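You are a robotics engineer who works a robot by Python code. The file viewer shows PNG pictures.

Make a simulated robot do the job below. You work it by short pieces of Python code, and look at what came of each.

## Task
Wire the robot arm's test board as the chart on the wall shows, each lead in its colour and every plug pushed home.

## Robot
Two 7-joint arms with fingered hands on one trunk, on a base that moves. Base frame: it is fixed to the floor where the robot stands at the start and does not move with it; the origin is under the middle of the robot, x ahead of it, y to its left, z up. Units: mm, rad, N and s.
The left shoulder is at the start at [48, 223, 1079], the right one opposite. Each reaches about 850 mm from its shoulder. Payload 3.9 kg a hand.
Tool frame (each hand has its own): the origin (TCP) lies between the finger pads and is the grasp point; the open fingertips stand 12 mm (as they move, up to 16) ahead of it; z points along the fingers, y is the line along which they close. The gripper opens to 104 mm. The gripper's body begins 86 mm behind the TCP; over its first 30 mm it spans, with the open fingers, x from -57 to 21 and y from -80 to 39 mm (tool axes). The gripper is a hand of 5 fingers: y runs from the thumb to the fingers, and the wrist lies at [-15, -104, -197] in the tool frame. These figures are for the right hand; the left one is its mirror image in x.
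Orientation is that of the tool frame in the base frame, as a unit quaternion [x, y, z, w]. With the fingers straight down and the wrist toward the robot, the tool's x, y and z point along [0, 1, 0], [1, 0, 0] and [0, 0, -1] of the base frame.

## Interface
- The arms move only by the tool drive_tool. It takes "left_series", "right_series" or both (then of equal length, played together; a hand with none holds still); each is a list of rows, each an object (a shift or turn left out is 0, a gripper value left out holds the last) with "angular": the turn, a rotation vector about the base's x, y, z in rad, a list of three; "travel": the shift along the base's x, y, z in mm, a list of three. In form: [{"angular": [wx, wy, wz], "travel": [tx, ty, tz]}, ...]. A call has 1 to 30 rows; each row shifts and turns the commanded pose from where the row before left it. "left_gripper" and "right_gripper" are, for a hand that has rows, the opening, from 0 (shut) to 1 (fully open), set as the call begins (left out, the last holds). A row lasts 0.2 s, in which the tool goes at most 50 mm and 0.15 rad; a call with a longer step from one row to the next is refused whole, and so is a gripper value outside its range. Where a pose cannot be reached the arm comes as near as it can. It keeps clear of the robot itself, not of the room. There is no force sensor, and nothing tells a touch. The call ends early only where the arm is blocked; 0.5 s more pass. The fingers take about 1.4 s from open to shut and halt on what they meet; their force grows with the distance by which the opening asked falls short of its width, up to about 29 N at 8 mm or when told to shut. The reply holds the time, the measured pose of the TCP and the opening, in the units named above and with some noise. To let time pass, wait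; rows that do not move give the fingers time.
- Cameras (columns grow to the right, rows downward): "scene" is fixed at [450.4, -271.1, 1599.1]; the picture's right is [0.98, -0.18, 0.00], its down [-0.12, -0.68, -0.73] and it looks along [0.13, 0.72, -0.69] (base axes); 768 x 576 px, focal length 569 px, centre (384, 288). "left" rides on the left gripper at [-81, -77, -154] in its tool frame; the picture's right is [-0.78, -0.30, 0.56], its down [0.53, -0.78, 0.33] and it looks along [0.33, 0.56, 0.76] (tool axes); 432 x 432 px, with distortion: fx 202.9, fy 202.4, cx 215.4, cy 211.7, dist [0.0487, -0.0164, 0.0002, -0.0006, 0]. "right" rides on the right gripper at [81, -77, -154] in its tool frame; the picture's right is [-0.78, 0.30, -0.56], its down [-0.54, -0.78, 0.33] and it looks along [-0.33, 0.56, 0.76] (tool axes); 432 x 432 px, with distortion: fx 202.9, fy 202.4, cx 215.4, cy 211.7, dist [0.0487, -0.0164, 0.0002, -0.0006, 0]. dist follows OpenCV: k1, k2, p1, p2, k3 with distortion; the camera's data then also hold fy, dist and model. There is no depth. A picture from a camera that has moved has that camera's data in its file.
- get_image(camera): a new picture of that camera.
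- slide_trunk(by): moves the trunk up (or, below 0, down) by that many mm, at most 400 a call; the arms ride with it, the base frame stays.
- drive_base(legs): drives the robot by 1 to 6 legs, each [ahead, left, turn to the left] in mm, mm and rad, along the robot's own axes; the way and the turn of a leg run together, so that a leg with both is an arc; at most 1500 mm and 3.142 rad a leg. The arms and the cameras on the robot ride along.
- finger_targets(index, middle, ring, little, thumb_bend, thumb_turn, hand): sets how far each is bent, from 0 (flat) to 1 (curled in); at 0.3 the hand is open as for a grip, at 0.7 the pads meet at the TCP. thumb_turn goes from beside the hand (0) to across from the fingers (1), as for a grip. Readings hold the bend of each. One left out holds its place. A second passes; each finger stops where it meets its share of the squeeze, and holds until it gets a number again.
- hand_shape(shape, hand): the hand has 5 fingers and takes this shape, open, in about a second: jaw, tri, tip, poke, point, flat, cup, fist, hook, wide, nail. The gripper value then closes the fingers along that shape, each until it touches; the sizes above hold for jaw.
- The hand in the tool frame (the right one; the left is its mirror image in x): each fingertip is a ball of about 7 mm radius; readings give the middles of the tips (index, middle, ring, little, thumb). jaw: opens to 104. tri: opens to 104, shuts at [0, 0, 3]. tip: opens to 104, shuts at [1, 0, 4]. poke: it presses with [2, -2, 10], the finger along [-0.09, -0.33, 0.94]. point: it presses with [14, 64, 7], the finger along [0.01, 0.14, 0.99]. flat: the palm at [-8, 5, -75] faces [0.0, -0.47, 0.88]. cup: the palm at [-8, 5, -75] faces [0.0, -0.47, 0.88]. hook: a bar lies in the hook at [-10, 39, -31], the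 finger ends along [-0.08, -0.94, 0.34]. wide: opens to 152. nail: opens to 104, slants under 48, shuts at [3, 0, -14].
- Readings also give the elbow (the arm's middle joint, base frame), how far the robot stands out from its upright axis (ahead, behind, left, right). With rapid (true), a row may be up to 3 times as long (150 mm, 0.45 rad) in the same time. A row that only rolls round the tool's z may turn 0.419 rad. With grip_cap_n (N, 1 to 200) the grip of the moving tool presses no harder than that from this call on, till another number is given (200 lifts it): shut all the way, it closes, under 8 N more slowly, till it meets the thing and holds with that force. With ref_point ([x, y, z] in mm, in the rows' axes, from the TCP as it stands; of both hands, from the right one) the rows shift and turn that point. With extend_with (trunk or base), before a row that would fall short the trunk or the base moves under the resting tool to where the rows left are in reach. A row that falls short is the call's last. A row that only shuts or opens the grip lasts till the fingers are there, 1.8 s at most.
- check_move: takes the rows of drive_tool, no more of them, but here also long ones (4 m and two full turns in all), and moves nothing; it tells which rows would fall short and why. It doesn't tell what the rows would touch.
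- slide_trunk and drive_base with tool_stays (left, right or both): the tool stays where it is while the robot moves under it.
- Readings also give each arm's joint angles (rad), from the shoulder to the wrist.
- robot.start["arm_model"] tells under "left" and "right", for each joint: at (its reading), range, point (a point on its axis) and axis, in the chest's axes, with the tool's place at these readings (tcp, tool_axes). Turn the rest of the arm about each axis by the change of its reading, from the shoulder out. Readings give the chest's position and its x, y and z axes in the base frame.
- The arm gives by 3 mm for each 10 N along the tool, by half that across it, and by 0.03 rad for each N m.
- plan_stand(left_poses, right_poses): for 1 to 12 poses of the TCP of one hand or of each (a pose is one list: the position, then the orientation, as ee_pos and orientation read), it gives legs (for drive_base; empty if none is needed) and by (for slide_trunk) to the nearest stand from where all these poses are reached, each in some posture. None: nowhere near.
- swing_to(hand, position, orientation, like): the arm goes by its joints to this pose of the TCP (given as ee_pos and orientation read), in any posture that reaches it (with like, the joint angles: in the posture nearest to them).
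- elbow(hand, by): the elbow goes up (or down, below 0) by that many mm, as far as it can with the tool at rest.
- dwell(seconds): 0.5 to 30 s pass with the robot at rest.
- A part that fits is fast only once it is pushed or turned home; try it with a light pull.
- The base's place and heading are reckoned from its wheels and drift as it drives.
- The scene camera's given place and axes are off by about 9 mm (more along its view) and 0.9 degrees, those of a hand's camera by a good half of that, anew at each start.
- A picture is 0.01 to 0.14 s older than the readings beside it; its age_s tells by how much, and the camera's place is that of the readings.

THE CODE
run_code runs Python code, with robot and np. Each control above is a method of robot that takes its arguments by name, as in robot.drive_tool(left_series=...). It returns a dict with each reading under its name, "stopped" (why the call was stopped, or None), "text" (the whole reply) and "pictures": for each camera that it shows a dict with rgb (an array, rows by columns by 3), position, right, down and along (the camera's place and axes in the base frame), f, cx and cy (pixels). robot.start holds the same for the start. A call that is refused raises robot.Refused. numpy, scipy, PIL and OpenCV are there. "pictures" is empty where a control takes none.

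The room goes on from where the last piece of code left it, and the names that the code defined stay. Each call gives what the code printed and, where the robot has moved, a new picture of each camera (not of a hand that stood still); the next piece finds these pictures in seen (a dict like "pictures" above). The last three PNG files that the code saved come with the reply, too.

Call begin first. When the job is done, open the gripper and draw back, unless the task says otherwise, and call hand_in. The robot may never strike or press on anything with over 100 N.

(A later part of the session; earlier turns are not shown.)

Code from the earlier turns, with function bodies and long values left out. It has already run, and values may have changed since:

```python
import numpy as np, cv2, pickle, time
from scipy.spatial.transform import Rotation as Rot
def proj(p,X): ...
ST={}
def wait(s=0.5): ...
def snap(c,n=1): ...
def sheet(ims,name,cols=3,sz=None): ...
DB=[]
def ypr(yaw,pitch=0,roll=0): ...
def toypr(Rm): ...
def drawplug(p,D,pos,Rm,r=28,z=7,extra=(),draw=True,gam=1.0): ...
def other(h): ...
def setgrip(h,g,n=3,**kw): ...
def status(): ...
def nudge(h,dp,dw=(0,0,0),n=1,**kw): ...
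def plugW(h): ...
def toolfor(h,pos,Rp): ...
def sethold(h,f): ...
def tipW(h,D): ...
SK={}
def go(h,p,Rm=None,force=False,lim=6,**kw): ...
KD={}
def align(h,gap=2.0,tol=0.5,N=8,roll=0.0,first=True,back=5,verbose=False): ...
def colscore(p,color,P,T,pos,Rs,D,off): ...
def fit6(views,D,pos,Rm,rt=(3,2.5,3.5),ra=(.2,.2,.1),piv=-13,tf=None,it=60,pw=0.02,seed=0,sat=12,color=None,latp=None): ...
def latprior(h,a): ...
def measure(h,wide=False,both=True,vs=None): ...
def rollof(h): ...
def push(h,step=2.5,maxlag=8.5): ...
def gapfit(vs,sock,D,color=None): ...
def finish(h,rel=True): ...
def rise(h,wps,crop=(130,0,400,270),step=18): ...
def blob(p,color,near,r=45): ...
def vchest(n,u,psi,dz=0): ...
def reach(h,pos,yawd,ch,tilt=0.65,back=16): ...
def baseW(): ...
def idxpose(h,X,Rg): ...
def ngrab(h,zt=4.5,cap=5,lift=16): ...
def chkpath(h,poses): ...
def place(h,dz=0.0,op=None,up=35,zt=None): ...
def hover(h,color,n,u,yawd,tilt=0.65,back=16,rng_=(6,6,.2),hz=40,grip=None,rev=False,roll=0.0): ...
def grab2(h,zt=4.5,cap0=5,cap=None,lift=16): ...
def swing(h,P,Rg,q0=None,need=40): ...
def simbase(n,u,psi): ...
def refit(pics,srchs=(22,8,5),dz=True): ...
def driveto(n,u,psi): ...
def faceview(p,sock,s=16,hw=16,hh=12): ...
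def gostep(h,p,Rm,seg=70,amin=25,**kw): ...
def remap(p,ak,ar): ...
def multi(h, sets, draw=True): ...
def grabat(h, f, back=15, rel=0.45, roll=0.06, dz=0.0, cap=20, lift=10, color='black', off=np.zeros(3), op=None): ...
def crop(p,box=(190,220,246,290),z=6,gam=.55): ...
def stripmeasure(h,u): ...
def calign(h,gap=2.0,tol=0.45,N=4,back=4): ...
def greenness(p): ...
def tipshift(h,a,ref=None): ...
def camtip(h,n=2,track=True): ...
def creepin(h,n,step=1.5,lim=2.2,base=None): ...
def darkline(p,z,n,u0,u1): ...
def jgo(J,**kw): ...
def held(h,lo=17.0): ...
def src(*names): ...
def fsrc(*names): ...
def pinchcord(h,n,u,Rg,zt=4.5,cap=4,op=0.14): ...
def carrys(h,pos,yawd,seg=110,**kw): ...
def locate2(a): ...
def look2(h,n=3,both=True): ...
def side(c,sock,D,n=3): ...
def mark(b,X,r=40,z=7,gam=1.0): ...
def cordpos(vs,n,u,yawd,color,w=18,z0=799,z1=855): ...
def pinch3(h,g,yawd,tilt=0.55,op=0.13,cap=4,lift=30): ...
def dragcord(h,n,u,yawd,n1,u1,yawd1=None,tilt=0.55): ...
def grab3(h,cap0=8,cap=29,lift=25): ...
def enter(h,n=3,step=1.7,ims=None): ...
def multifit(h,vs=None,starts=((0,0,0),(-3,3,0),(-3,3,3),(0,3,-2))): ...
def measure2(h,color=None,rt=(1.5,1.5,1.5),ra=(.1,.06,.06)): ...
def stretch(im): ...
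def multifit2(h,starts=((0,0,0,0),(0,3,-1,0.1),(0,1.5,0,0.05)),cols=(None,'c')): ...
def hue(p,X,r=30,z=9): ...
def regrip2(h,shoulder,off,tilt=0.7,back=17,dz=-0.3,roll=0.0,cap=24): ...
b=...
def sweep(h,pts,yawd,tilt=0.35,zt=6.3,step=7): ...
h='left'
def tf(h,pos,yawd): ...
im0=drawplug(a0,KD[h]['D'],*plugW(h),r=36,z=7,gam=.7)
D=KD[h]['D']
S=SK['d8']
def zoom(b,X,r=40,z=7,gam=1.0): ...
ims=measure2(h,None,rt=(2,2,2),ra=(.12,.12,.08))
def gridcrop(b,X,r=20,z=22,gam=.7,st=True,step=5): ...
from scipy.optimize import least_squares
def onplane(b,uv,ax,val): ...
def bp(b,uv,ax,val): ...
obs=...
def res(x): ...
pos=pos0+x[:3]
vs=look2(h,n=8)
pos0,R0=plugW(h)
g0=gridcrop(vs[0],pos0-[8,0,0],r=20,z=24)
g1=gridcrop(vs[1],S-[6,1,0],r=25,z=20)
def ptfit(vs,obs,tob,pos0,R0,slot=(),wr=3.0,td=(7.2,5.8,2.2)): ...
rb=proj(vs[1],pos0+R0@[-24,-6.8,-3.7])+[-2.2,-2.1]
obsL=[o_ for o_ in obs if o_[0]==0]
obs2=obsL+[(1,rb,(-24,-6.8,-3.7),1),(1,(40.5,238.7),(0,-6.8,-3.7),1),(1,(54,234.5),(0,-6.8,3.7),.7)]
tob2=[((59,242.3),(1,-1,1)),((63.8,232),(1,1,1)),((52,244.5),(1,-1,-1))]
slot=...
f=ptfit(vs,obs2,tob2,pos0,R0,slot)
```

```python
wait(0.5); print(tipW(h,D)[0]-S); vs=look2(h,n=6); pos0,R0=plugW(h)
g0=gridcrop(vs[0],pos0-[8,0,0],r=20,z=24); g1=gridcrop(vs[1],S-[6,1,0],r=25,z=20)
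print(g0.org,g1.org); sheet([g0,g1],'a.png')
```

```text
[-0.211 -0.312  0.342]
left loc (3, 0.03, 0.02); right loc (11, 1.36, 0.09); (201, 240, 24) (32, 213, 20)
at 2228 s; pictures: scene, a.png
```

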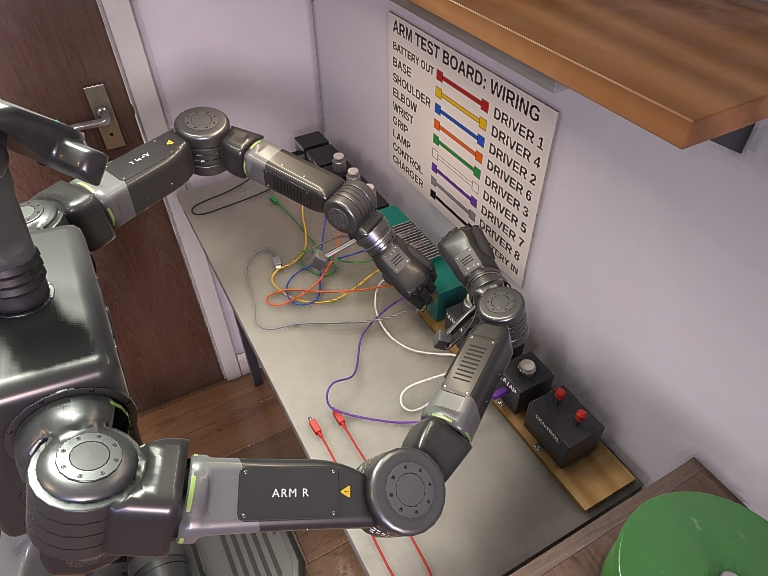

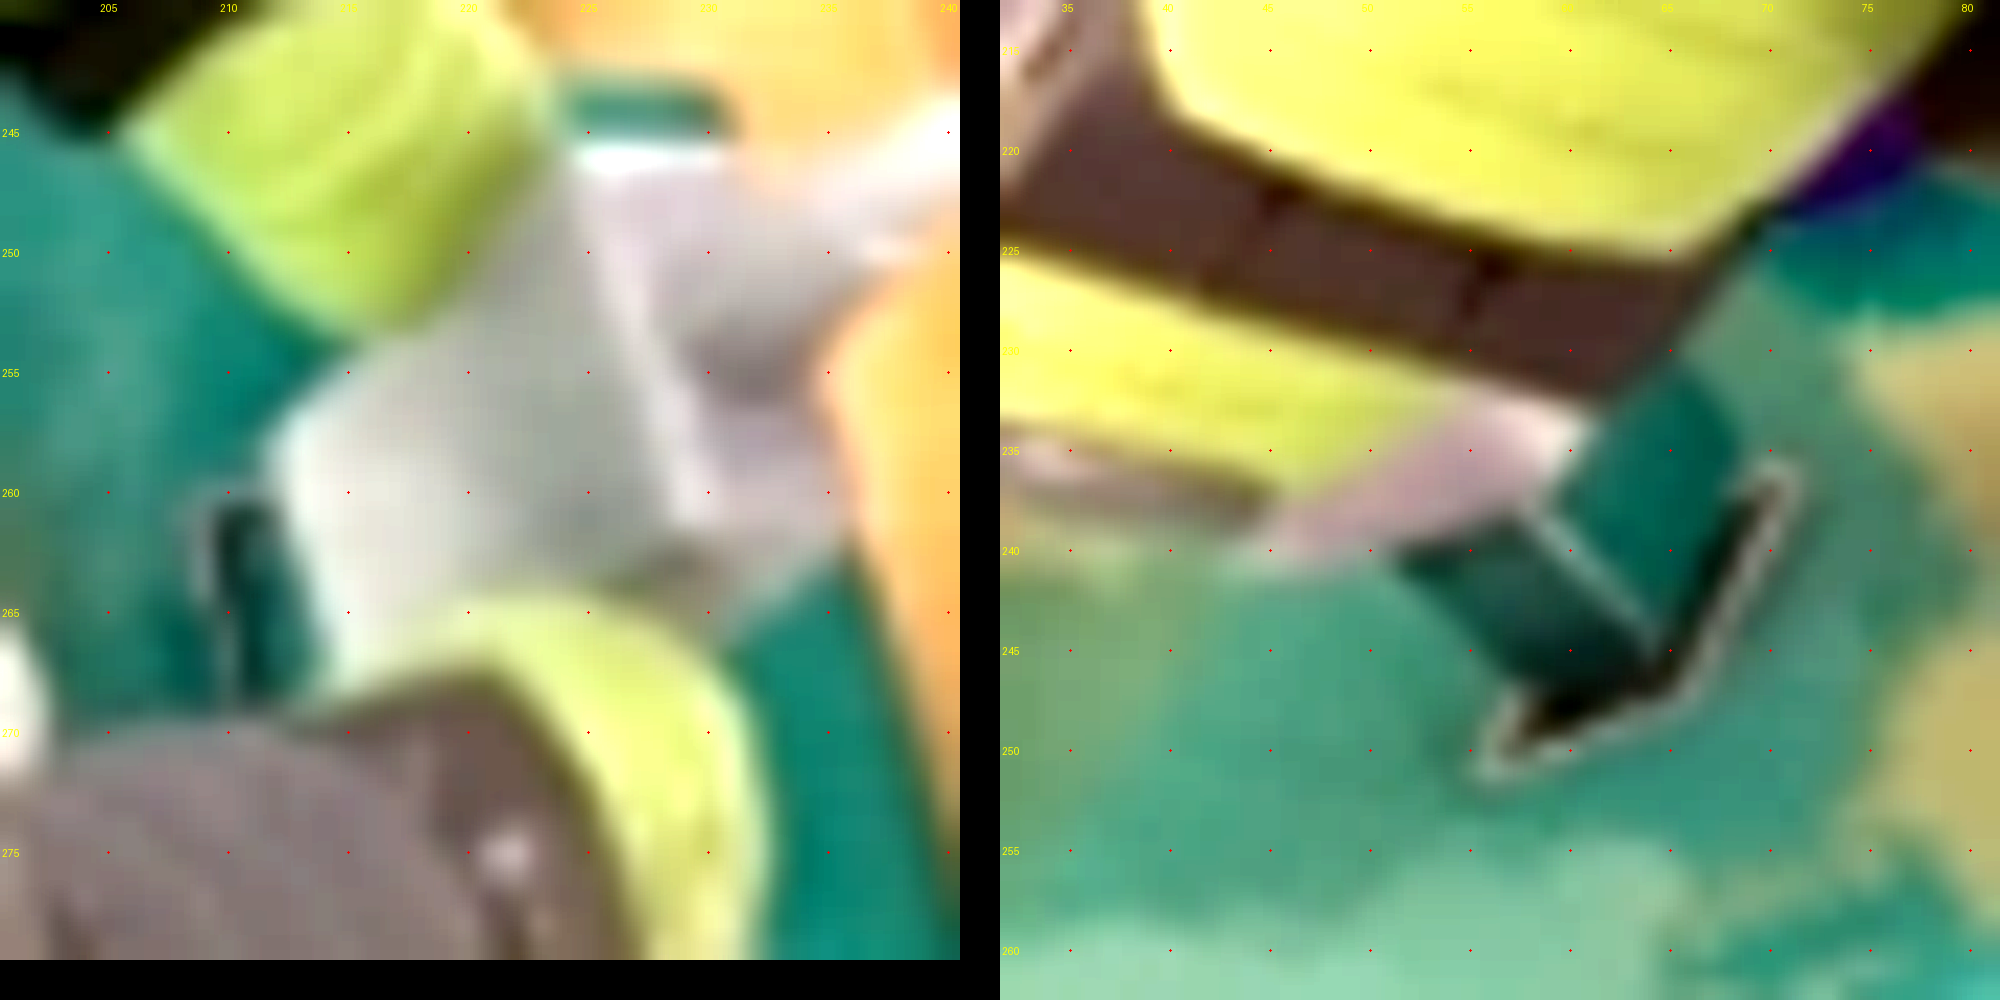

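```python
def step_(h,d,n=1,r=25,z=13):
    nudge(h,d,n=n); wait(0.5); b=snap(other(h),3); locate2(b); print((tipW(h,KD[h]['D'])[0]-SK[KD[h]['sock']]).round(1),ST[h+'_fingertips'][0],ST[h+'_fingertips'][4])
    return gridcrop(b,SK[KD[h]['sock']]-[5,0,0],r=r,z=z)
ims=[step_(h,[1.2,0,-0.6]),step_(h,[1.5,0,0]),step_(h,[1.5,0,0])]
sheet(ims,'a.png')
```

```text
[-0.6  0.3 -0.2] [-1.0, 13.0, 4.2] [0.5, -13.0, 2.7]
[ 0.3 -0.7 -0.3] [-1.0, 13.0, 4.2] [-0.1, -13.6, 2.7]
[ 1.4  0.5 -0.4] [-0.8, 12.2, 3.6] [1.1, -13.8, 3.3]
at 2231 s; pictures: scene, a.png
```

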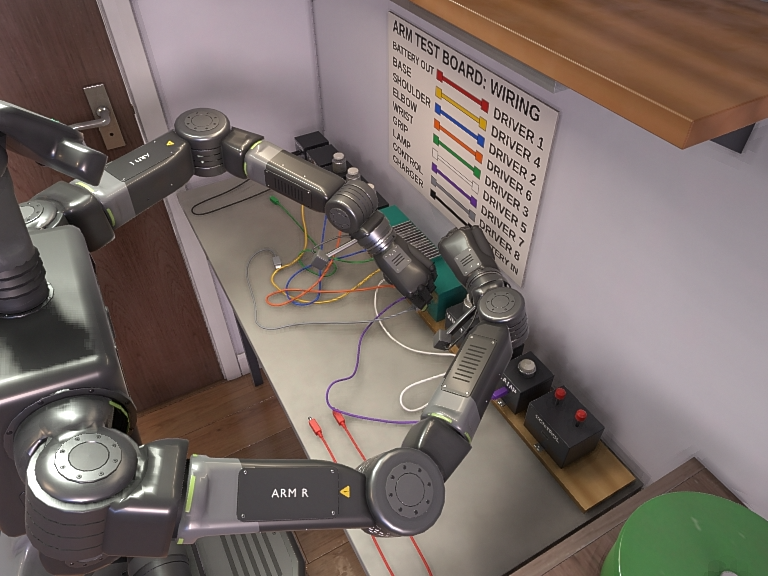

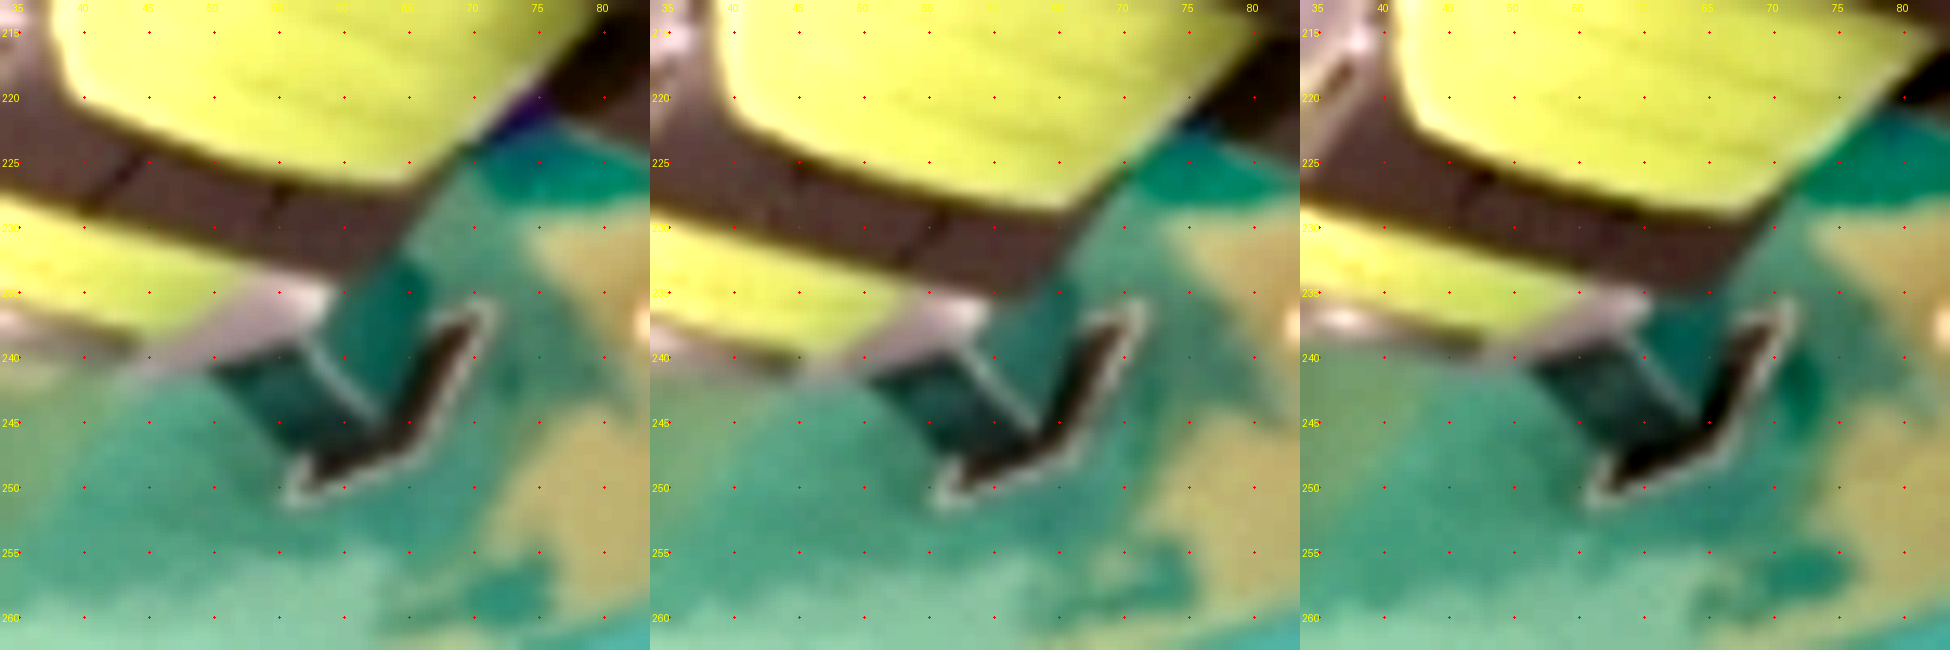

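```python
vs=look2(h,n=8); pos0,R0=plugW(h)
g0=gridcrop(vs[0],pos0-[8,0,0],r=20,z=24); g1=gridcrop(vs[1],S-[12,1,0],r=40,z=12)
print(g0.org,g1.org); sheet([g0,g1],'a.png')
```

```text
left loc (4, 1.35, 0.03); right loc (10, 1.61, 0.08); (201, 240, 24) (11, 191, 12)
at 2231 s; pictures: a.png
```

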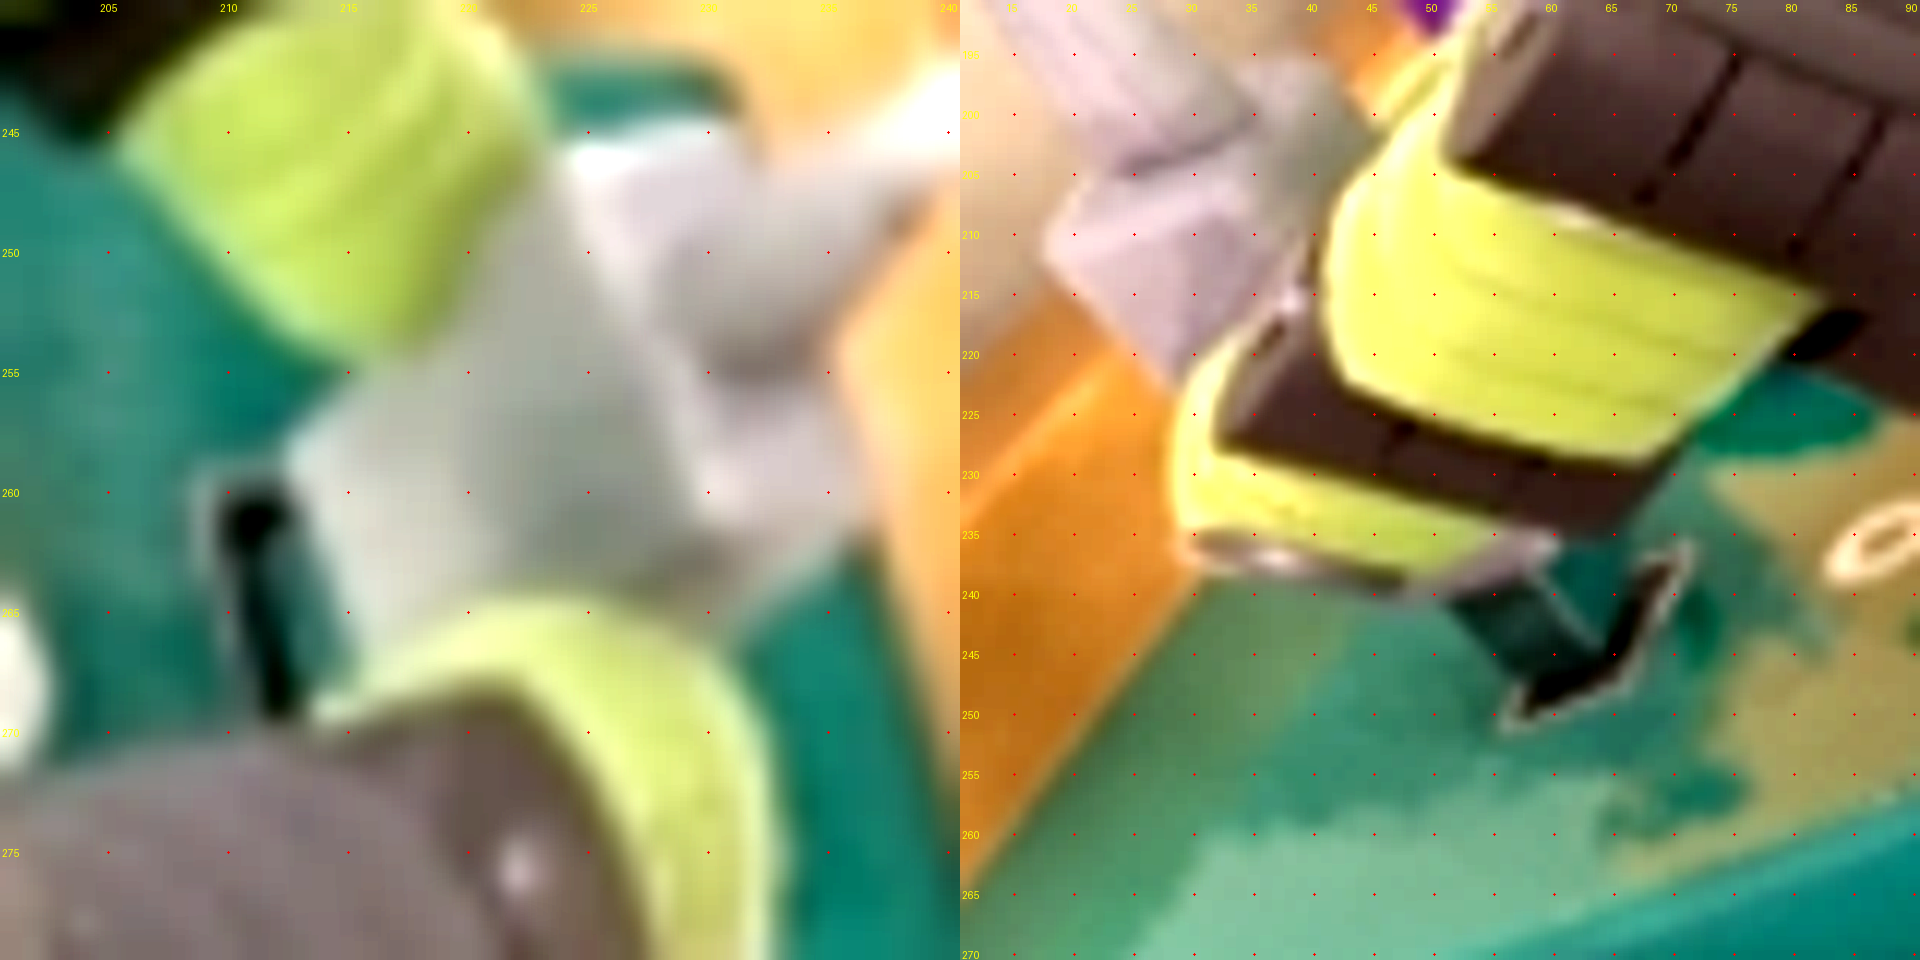

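```python
obsL2=[(0,(223.5,245.2),(-24,-6.8,3.7),1),(0,(229.7,261.3),(-24,6.8,3.7),1),(0,(236.8,261),(-24,6.8,-3.7),1),(0,(231.5,244.3),(-24,-6.8,-3.7),1),(0,(212.3,258),(0,-6.8,3.7),1)]
f=ptfit(vs,obsL2+[(1,(17.3,211),(-24,-6.8,-3.7),1),(1,(40.5,195.3),(-24,6.8,3.7),.5)],[((64,245),(1,-1,1)),((57,247),(1,-1,-1))],pos0,R0,slot[:4]+[(0,(209.5,259.7),(-1,1))])
nudge(h,[-6,0,0],n=3); wait(0.5); print(tipW(h,D)[0]-S)
vs=look2(h,n=8); pos0,R0=plugW(h)
g0=gridcrop(vs[0],pos0-[8,0,0],r=20,z=24); g1=gridcrop(vs[1],S-[15,1,0],r=40,z=12)
print(g0.org,g1.org); sheet([g0,g1],'a.png'); gridcrop(vs[1],S-[5,0,0],r=20,z=24).save('b.png')
```

```text
tip-S [ 0.2  1.2 -0.2] [ 1.8 -1.1 -2.1] cam [-0.3 -0.3  0.2 -0.6 -0.3  0.4] res [ 1.4  0.9  0.  -0.9 -0.4 -1.4 -0.1  1.4  0.  -0.7  0.7  0.   0.   0.6 -0.  -0.5 -0.2  0.1  0.1 -0.3 -0.   0.  -0.4  0.1 -0.2  0.4 -0.6  0.7 -0.2 -0.2  0.1
 -0.4 -0.2  0.3 -0.1  0.1  0.1]
[-3.864 -0.523 -1.014]
left loc (3, 1.92, 0.04); right loc (12, 1.26, 0.07); (201, 238, 24) (8, 187, 12)
at 2232 s; pictures: scene, left, a.png, b.png
```

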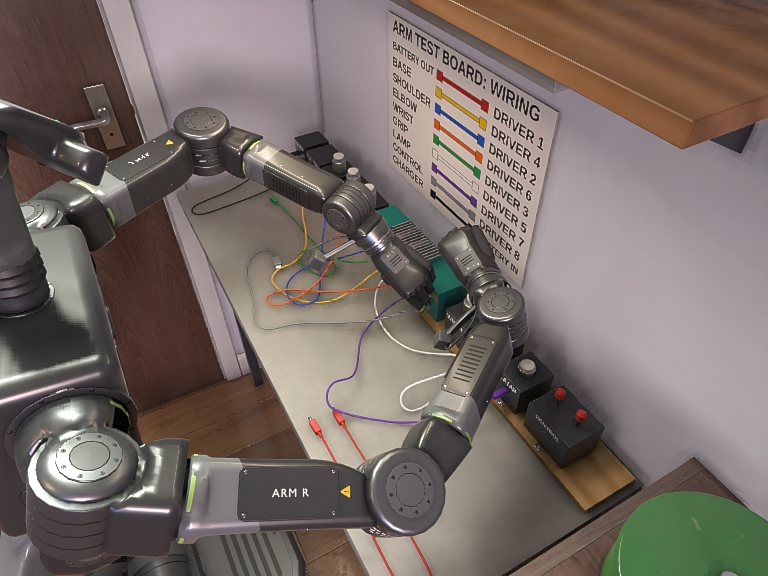

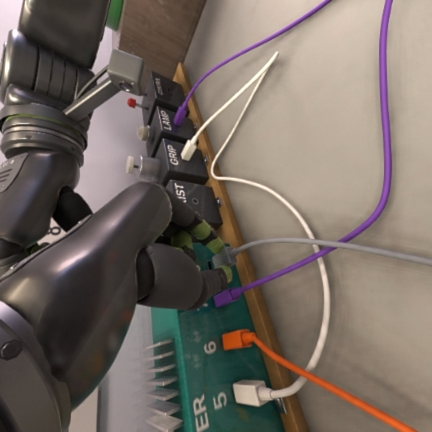

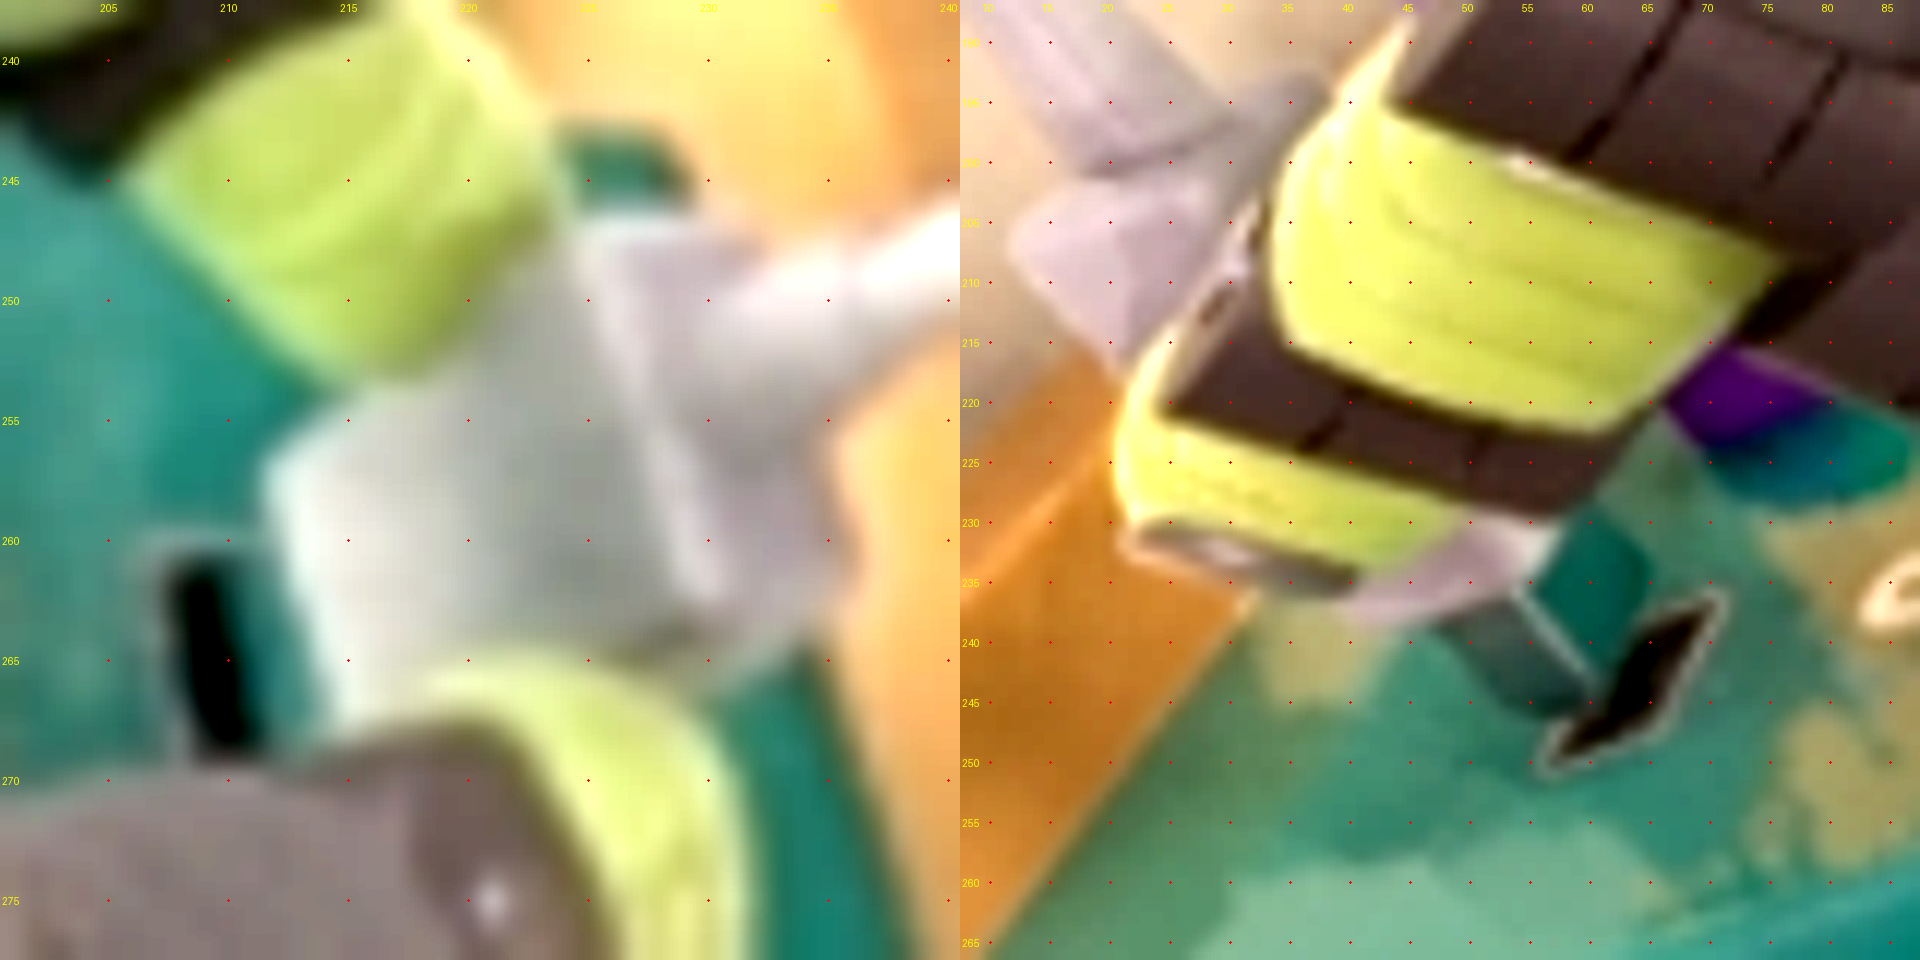

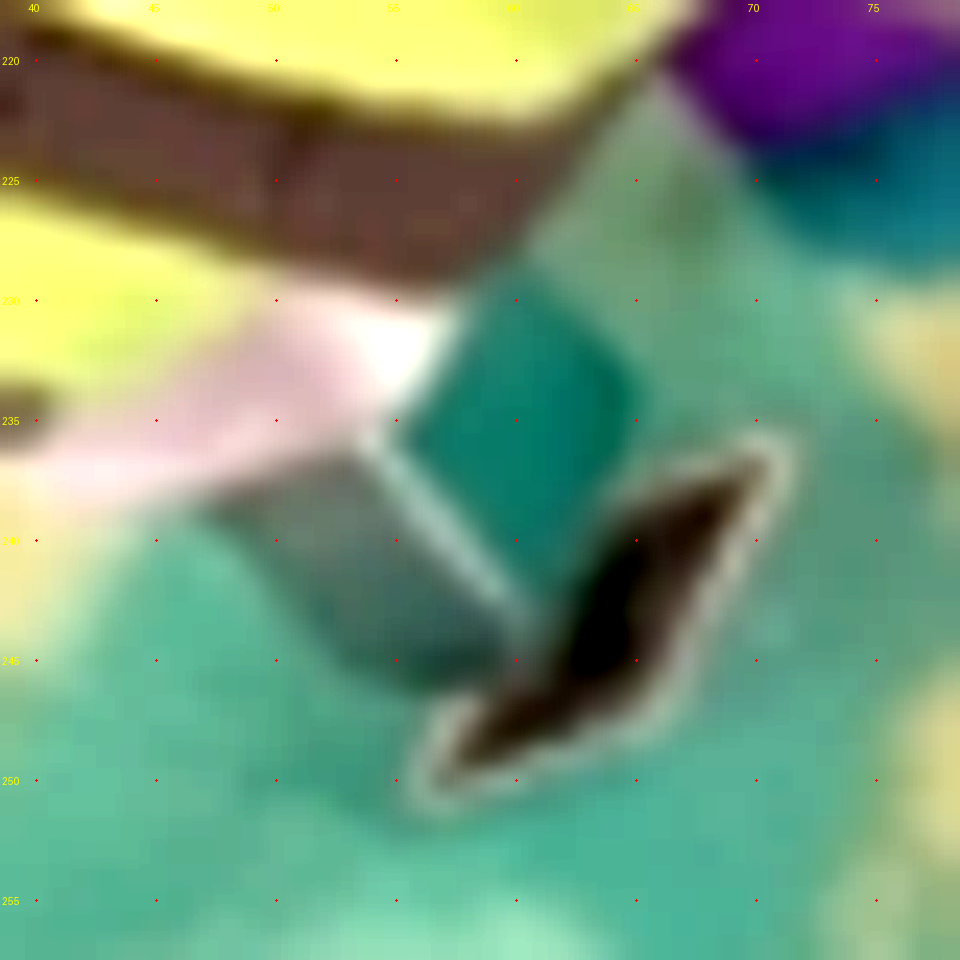

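```python
obsL2=[(0,(224,246.3),(-24,-6.8,3.7),1),(0,(229.8,262.8),(-24,6.8,3.7),1),(0,(236.6,262.8),(-24,6.8,-3.7),1),(0,(231.5,246.5),(-24,-6.8,-3.7),1),(0,(211.2,256.5),(0,-6.8,3.7),1)]
f=ptfit(vs,obsL2+[(1,(11.3,207),(-24,-6.8,-3.7),1),(1,(37,192.5),(-24,6.8,3.7),.5),(1,(40.5,238.3),(0,-6.8,-3.7),1),(1,(55,234.8),(0,-6.8,3.7),.7)],[((60,243),(1,-1,1)),((65,233.5),(1,1,1)),((53,245.3),(1,-1,-1))],pos0,R0,slot[:4]+[(0,(207.2,260.5),(-1,1))])
print(tipW(h,D))
```

```text
tip-S [-2.2 -0.2 -0.6] [-3.   1.1 -1.9] cam [-0.1 -0.2  0.2 -0.5 -0.5  0.5] res [ 1.5  0.9 -0.2 -0.8 -0.6 -1.4  0.3  0.5  0.5 -0.1  0.7 -0.3 -0.3  0.6  1.1  0.5 -0.5 -0.5 -0.3 -0.3  0.2  0.1 -0.6  0.1  0.1 -0.3 -0.1  0.  -0.5  0.  -0.2
  0.3 -1.   0.8 -0.  -0.2  0.1 -0.4 -0.3  0.3 -0.1 -0.  -0.2]
(array([766.736, 209.157, 845.491]), array([-0.001,  0.336, -0.262]))
at 2232 s; pictures: none, as the robot has not moved
```

```python
f['R']=ypr(np.radians(-2),np.radians(0.5),np.radians(-1.8)); sethold(h,f); print(tipW(h,D))
go(h,*toolfor(h,S-[D['P']+5,0.4,0],ypr(0)),step=3,astep=.02,lim=-5)
nudge(h,[3,0,0],n=3); wait(0.5); e=tipW(h,D)[0]-S; print(e.round(1))
ims=[step_(h,[1.5,(-0.3-e[1])*.7,-e[2]*.7])]
e=tipW(h,D)[0]-S
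ims.append(step_(h,[1.5,(-0.3-e[1])*.5,-e[2]*.5]))
ims.append(step_(h,[1.5,0,0]))
sheet(ims,'a.png')
```

```text
(array([768.358, 209.634, 845.819]), array([-2. ,  0.5, -1.8]))
[-1.1 -0.7  0.1]
[-0.5  0.5  1.5] [-1.4, 13.0, 3.7] [0.9, -12.8, 4.1]
[ 1.4  0.3 -0.2] [-1.4, 13.0, 3.7] [0.9, -12.8, 4.1]
[ 1.5 -0.4 -1. ] [-1.4, 13.0, 3.7] [0.9, -12.8, 4.1]
at 2238 s; pictures: scene, left, a.png
```

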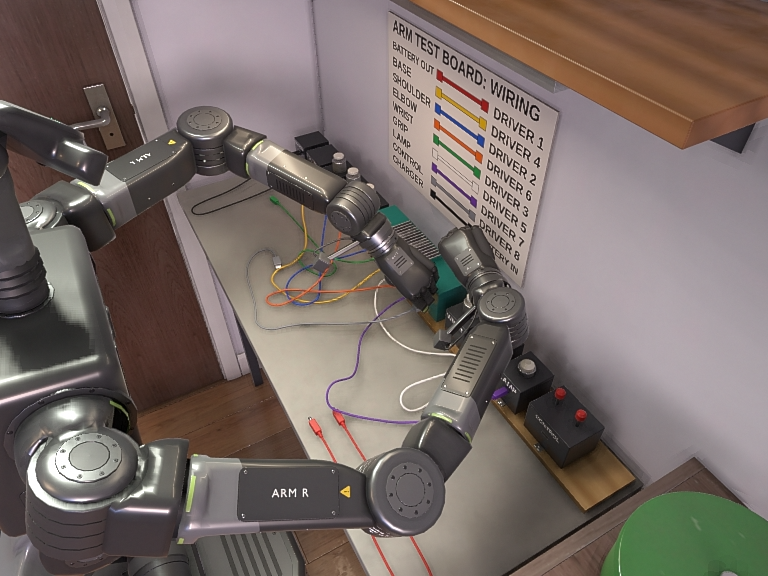

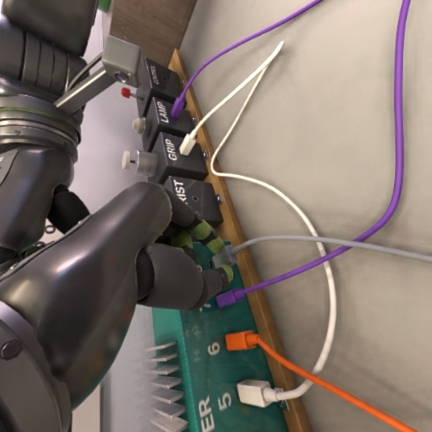

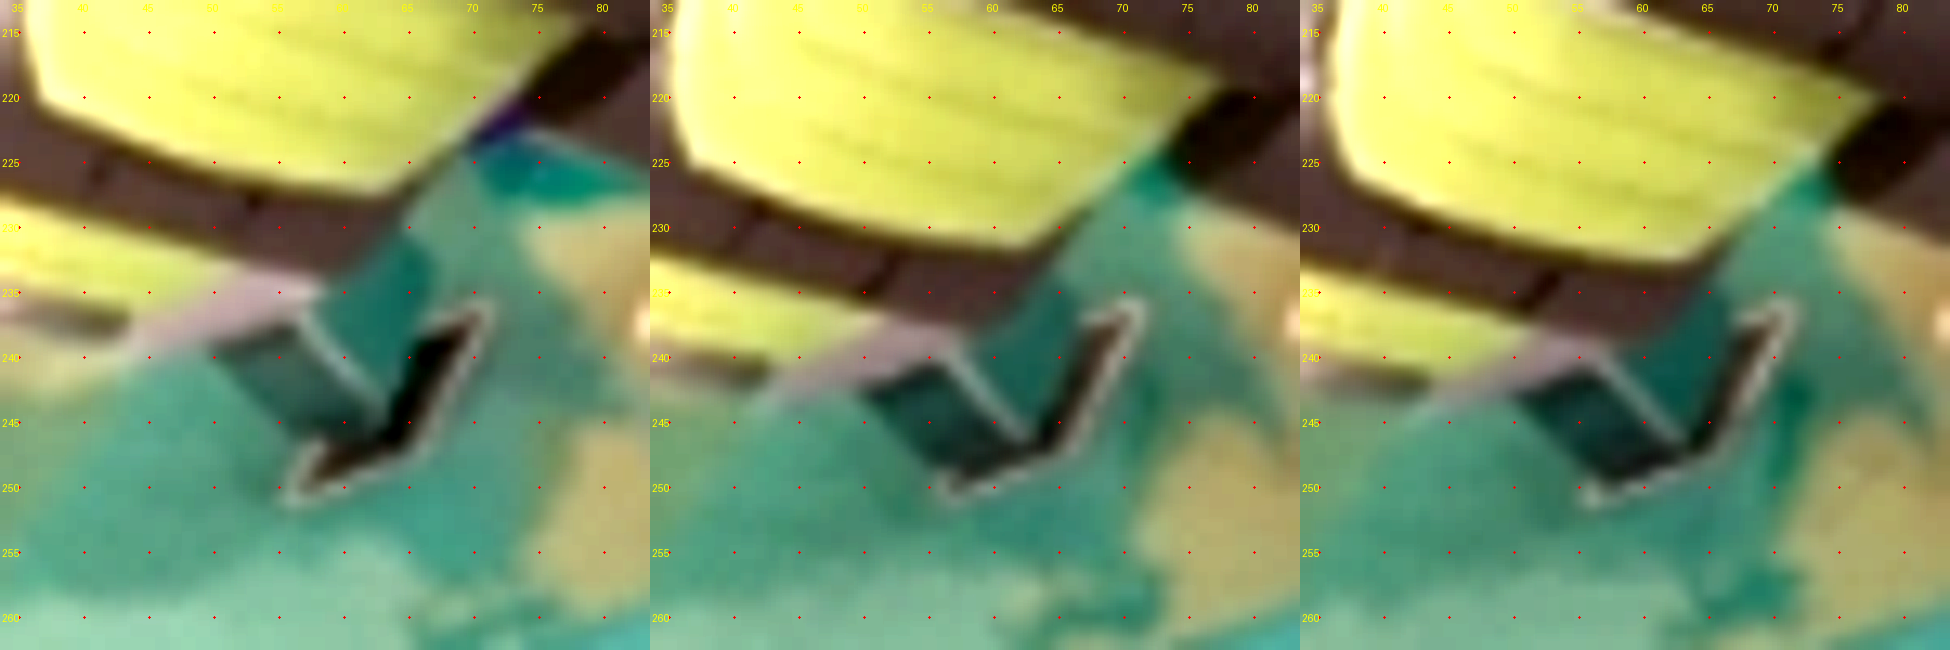

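```python
ims=[step_(h,[1.5,0,0.3]),step_(h,[1.5,0,0]),step_(h,[1.5,0,0])]
sheet(ims,'a.png')
vs=look2(h,n=4); pos0,R0=plugW(h)
sheet([gridcrop(vs[0],pos0-[8,0,0],r=20,z=20),gridcrop(vs[1],S-[15,1,0],r=40,z=10)],'b.png')
```

```text
[ 4.2  0.5 -0.2] [-1.4, 6.1, 4.7] [0.1, -5.9, 2.7]
[6.2 0.9 0.4] [-0.7, 5.2, 4.1] [0.1, -5.9, 2.7]
[ 5.8  0.7 -0.5] [-0.7, 5.2, 4.1] [0.1, -5.9, 2.7]
left loc (5, 1.79, 0.06); right loc (9, 1.34, 0.1);
at 2242 s; pictures: scene, left, a.png, b.png
```

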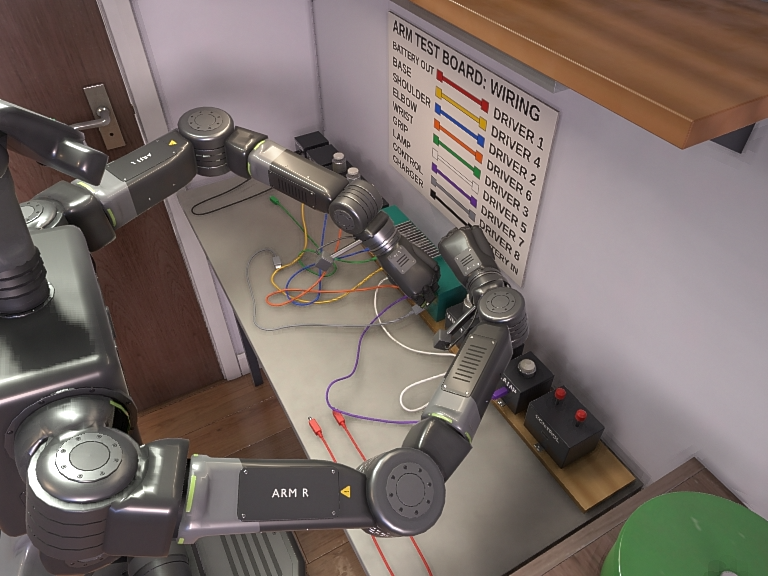

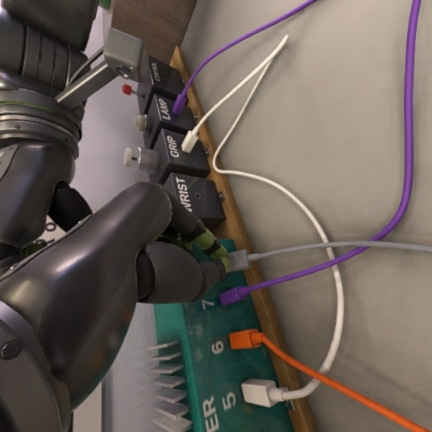

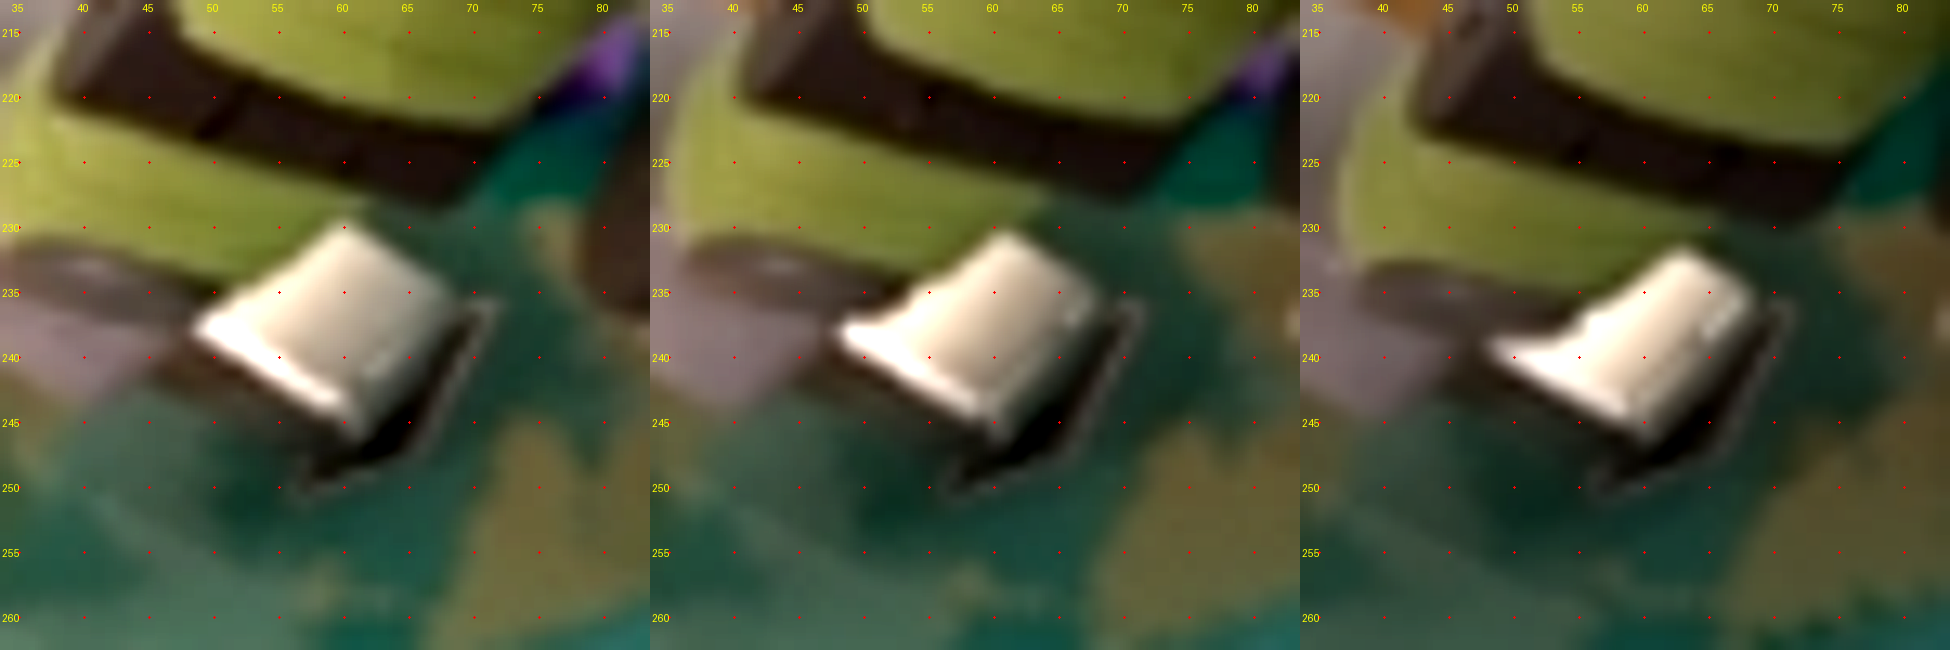

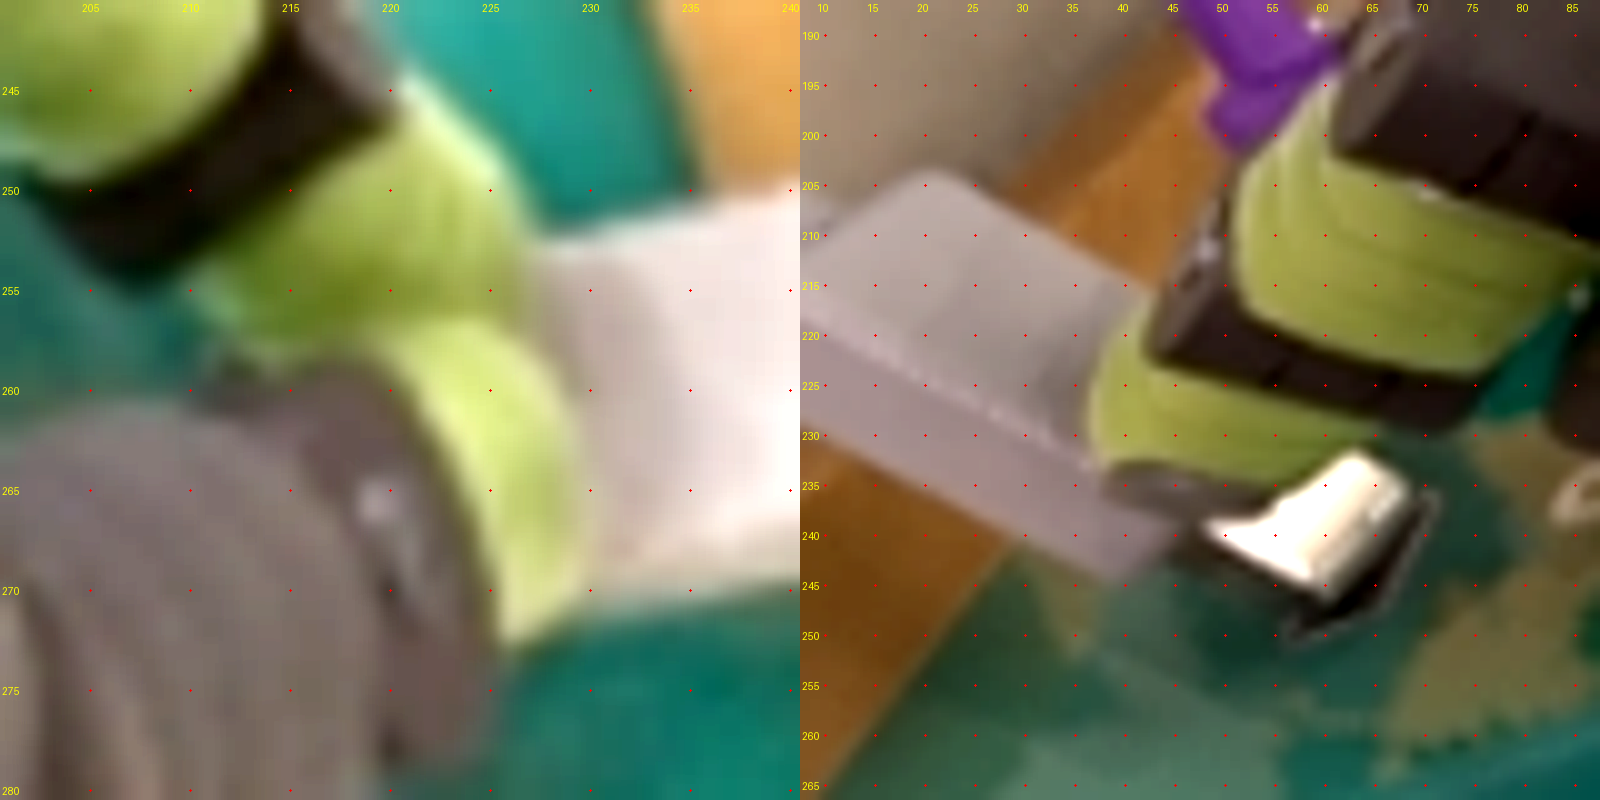

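```python
nudge(h,[-1,0,10],n=4); setgrip(h,(D['W']+9)/104,5); wait(0.5)
vs=look2(h,n=6)
sheet([gridcrop(vs[0],S-[18,0,9],r=28,z=16),gridcrop(vs[1],S-[15,1,6],r=42,z=12)],'b.png'); status()
```

```text
left loc (4, 2.14, 0.04); right loc (8, 1.64, 0.11); left [754.4 211.  864.2] q [ 1.78  0.49 -1.75  1.54  1.5  -0.7  -0.47] elb [ 501.  547. 1097.] w 23.2 clr hand 10 arm 186
right [835.2 211.8 946. ] q [ 1.3   0.37 -1.03  1.06  2.4  -0.74 -1.95] elb [ 497. -137.  966.] w 15.2 clr hand 24 arm 73
at 2245 s; pictures: scene, left
```

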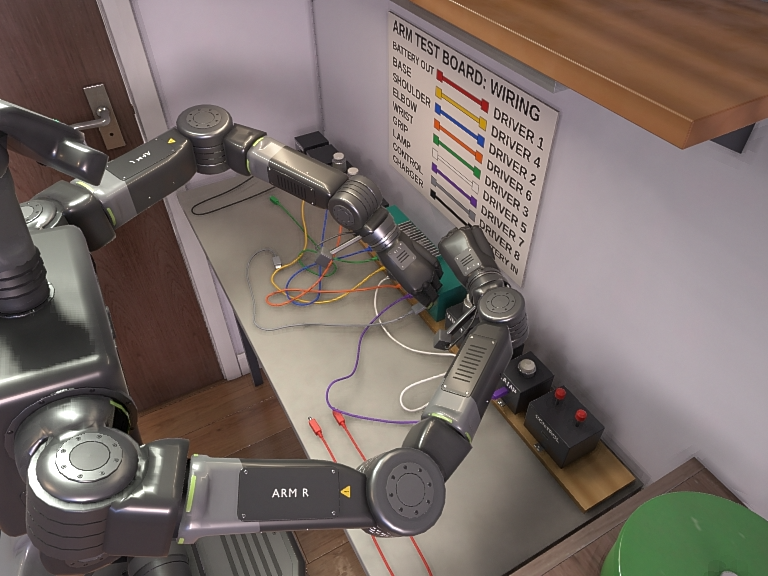

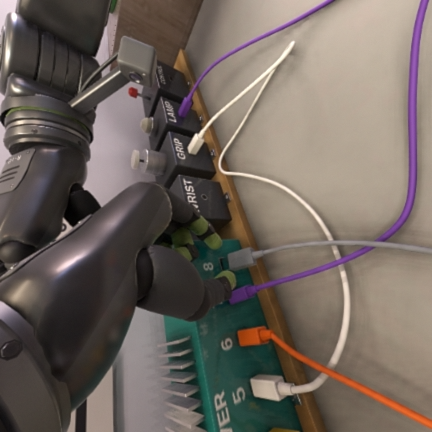

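```python
sheet([gridcrop(vs[0],S-[18,0,9],r=25,z=18),gridcrop(vs[1],S-[15,1,6],r=42,z=12)],'c.png')
Rp=ypr(0,np.radians(25),0); print(np.degrees(toypr(Rp)),Rp[:,0])
f=fit6(vs,D,S+[1.5,0,0]-Rp@[9,0,0],Rp,rt=(2,1.5,2),ra=(.2,.25,.15),piv=8,pw=0.004)
print((f['pos']+f['R']@[9,0,0]-S).round(1),np.degrees(toypr(f['R'])).round(1),f['score'])
sheet([drawplug(p,D,f['pos'],f['R'],r=40,z=10,extra=[S],gam=.6) for p in vs],'a.png')
```

```text
[ 0. 25.  0.] [0.906 0.    0.423]
[-1.3  0.5  0.2] [-6.2 22.2 16.9] 0.372
at 2245 s; pictures: a.png
```

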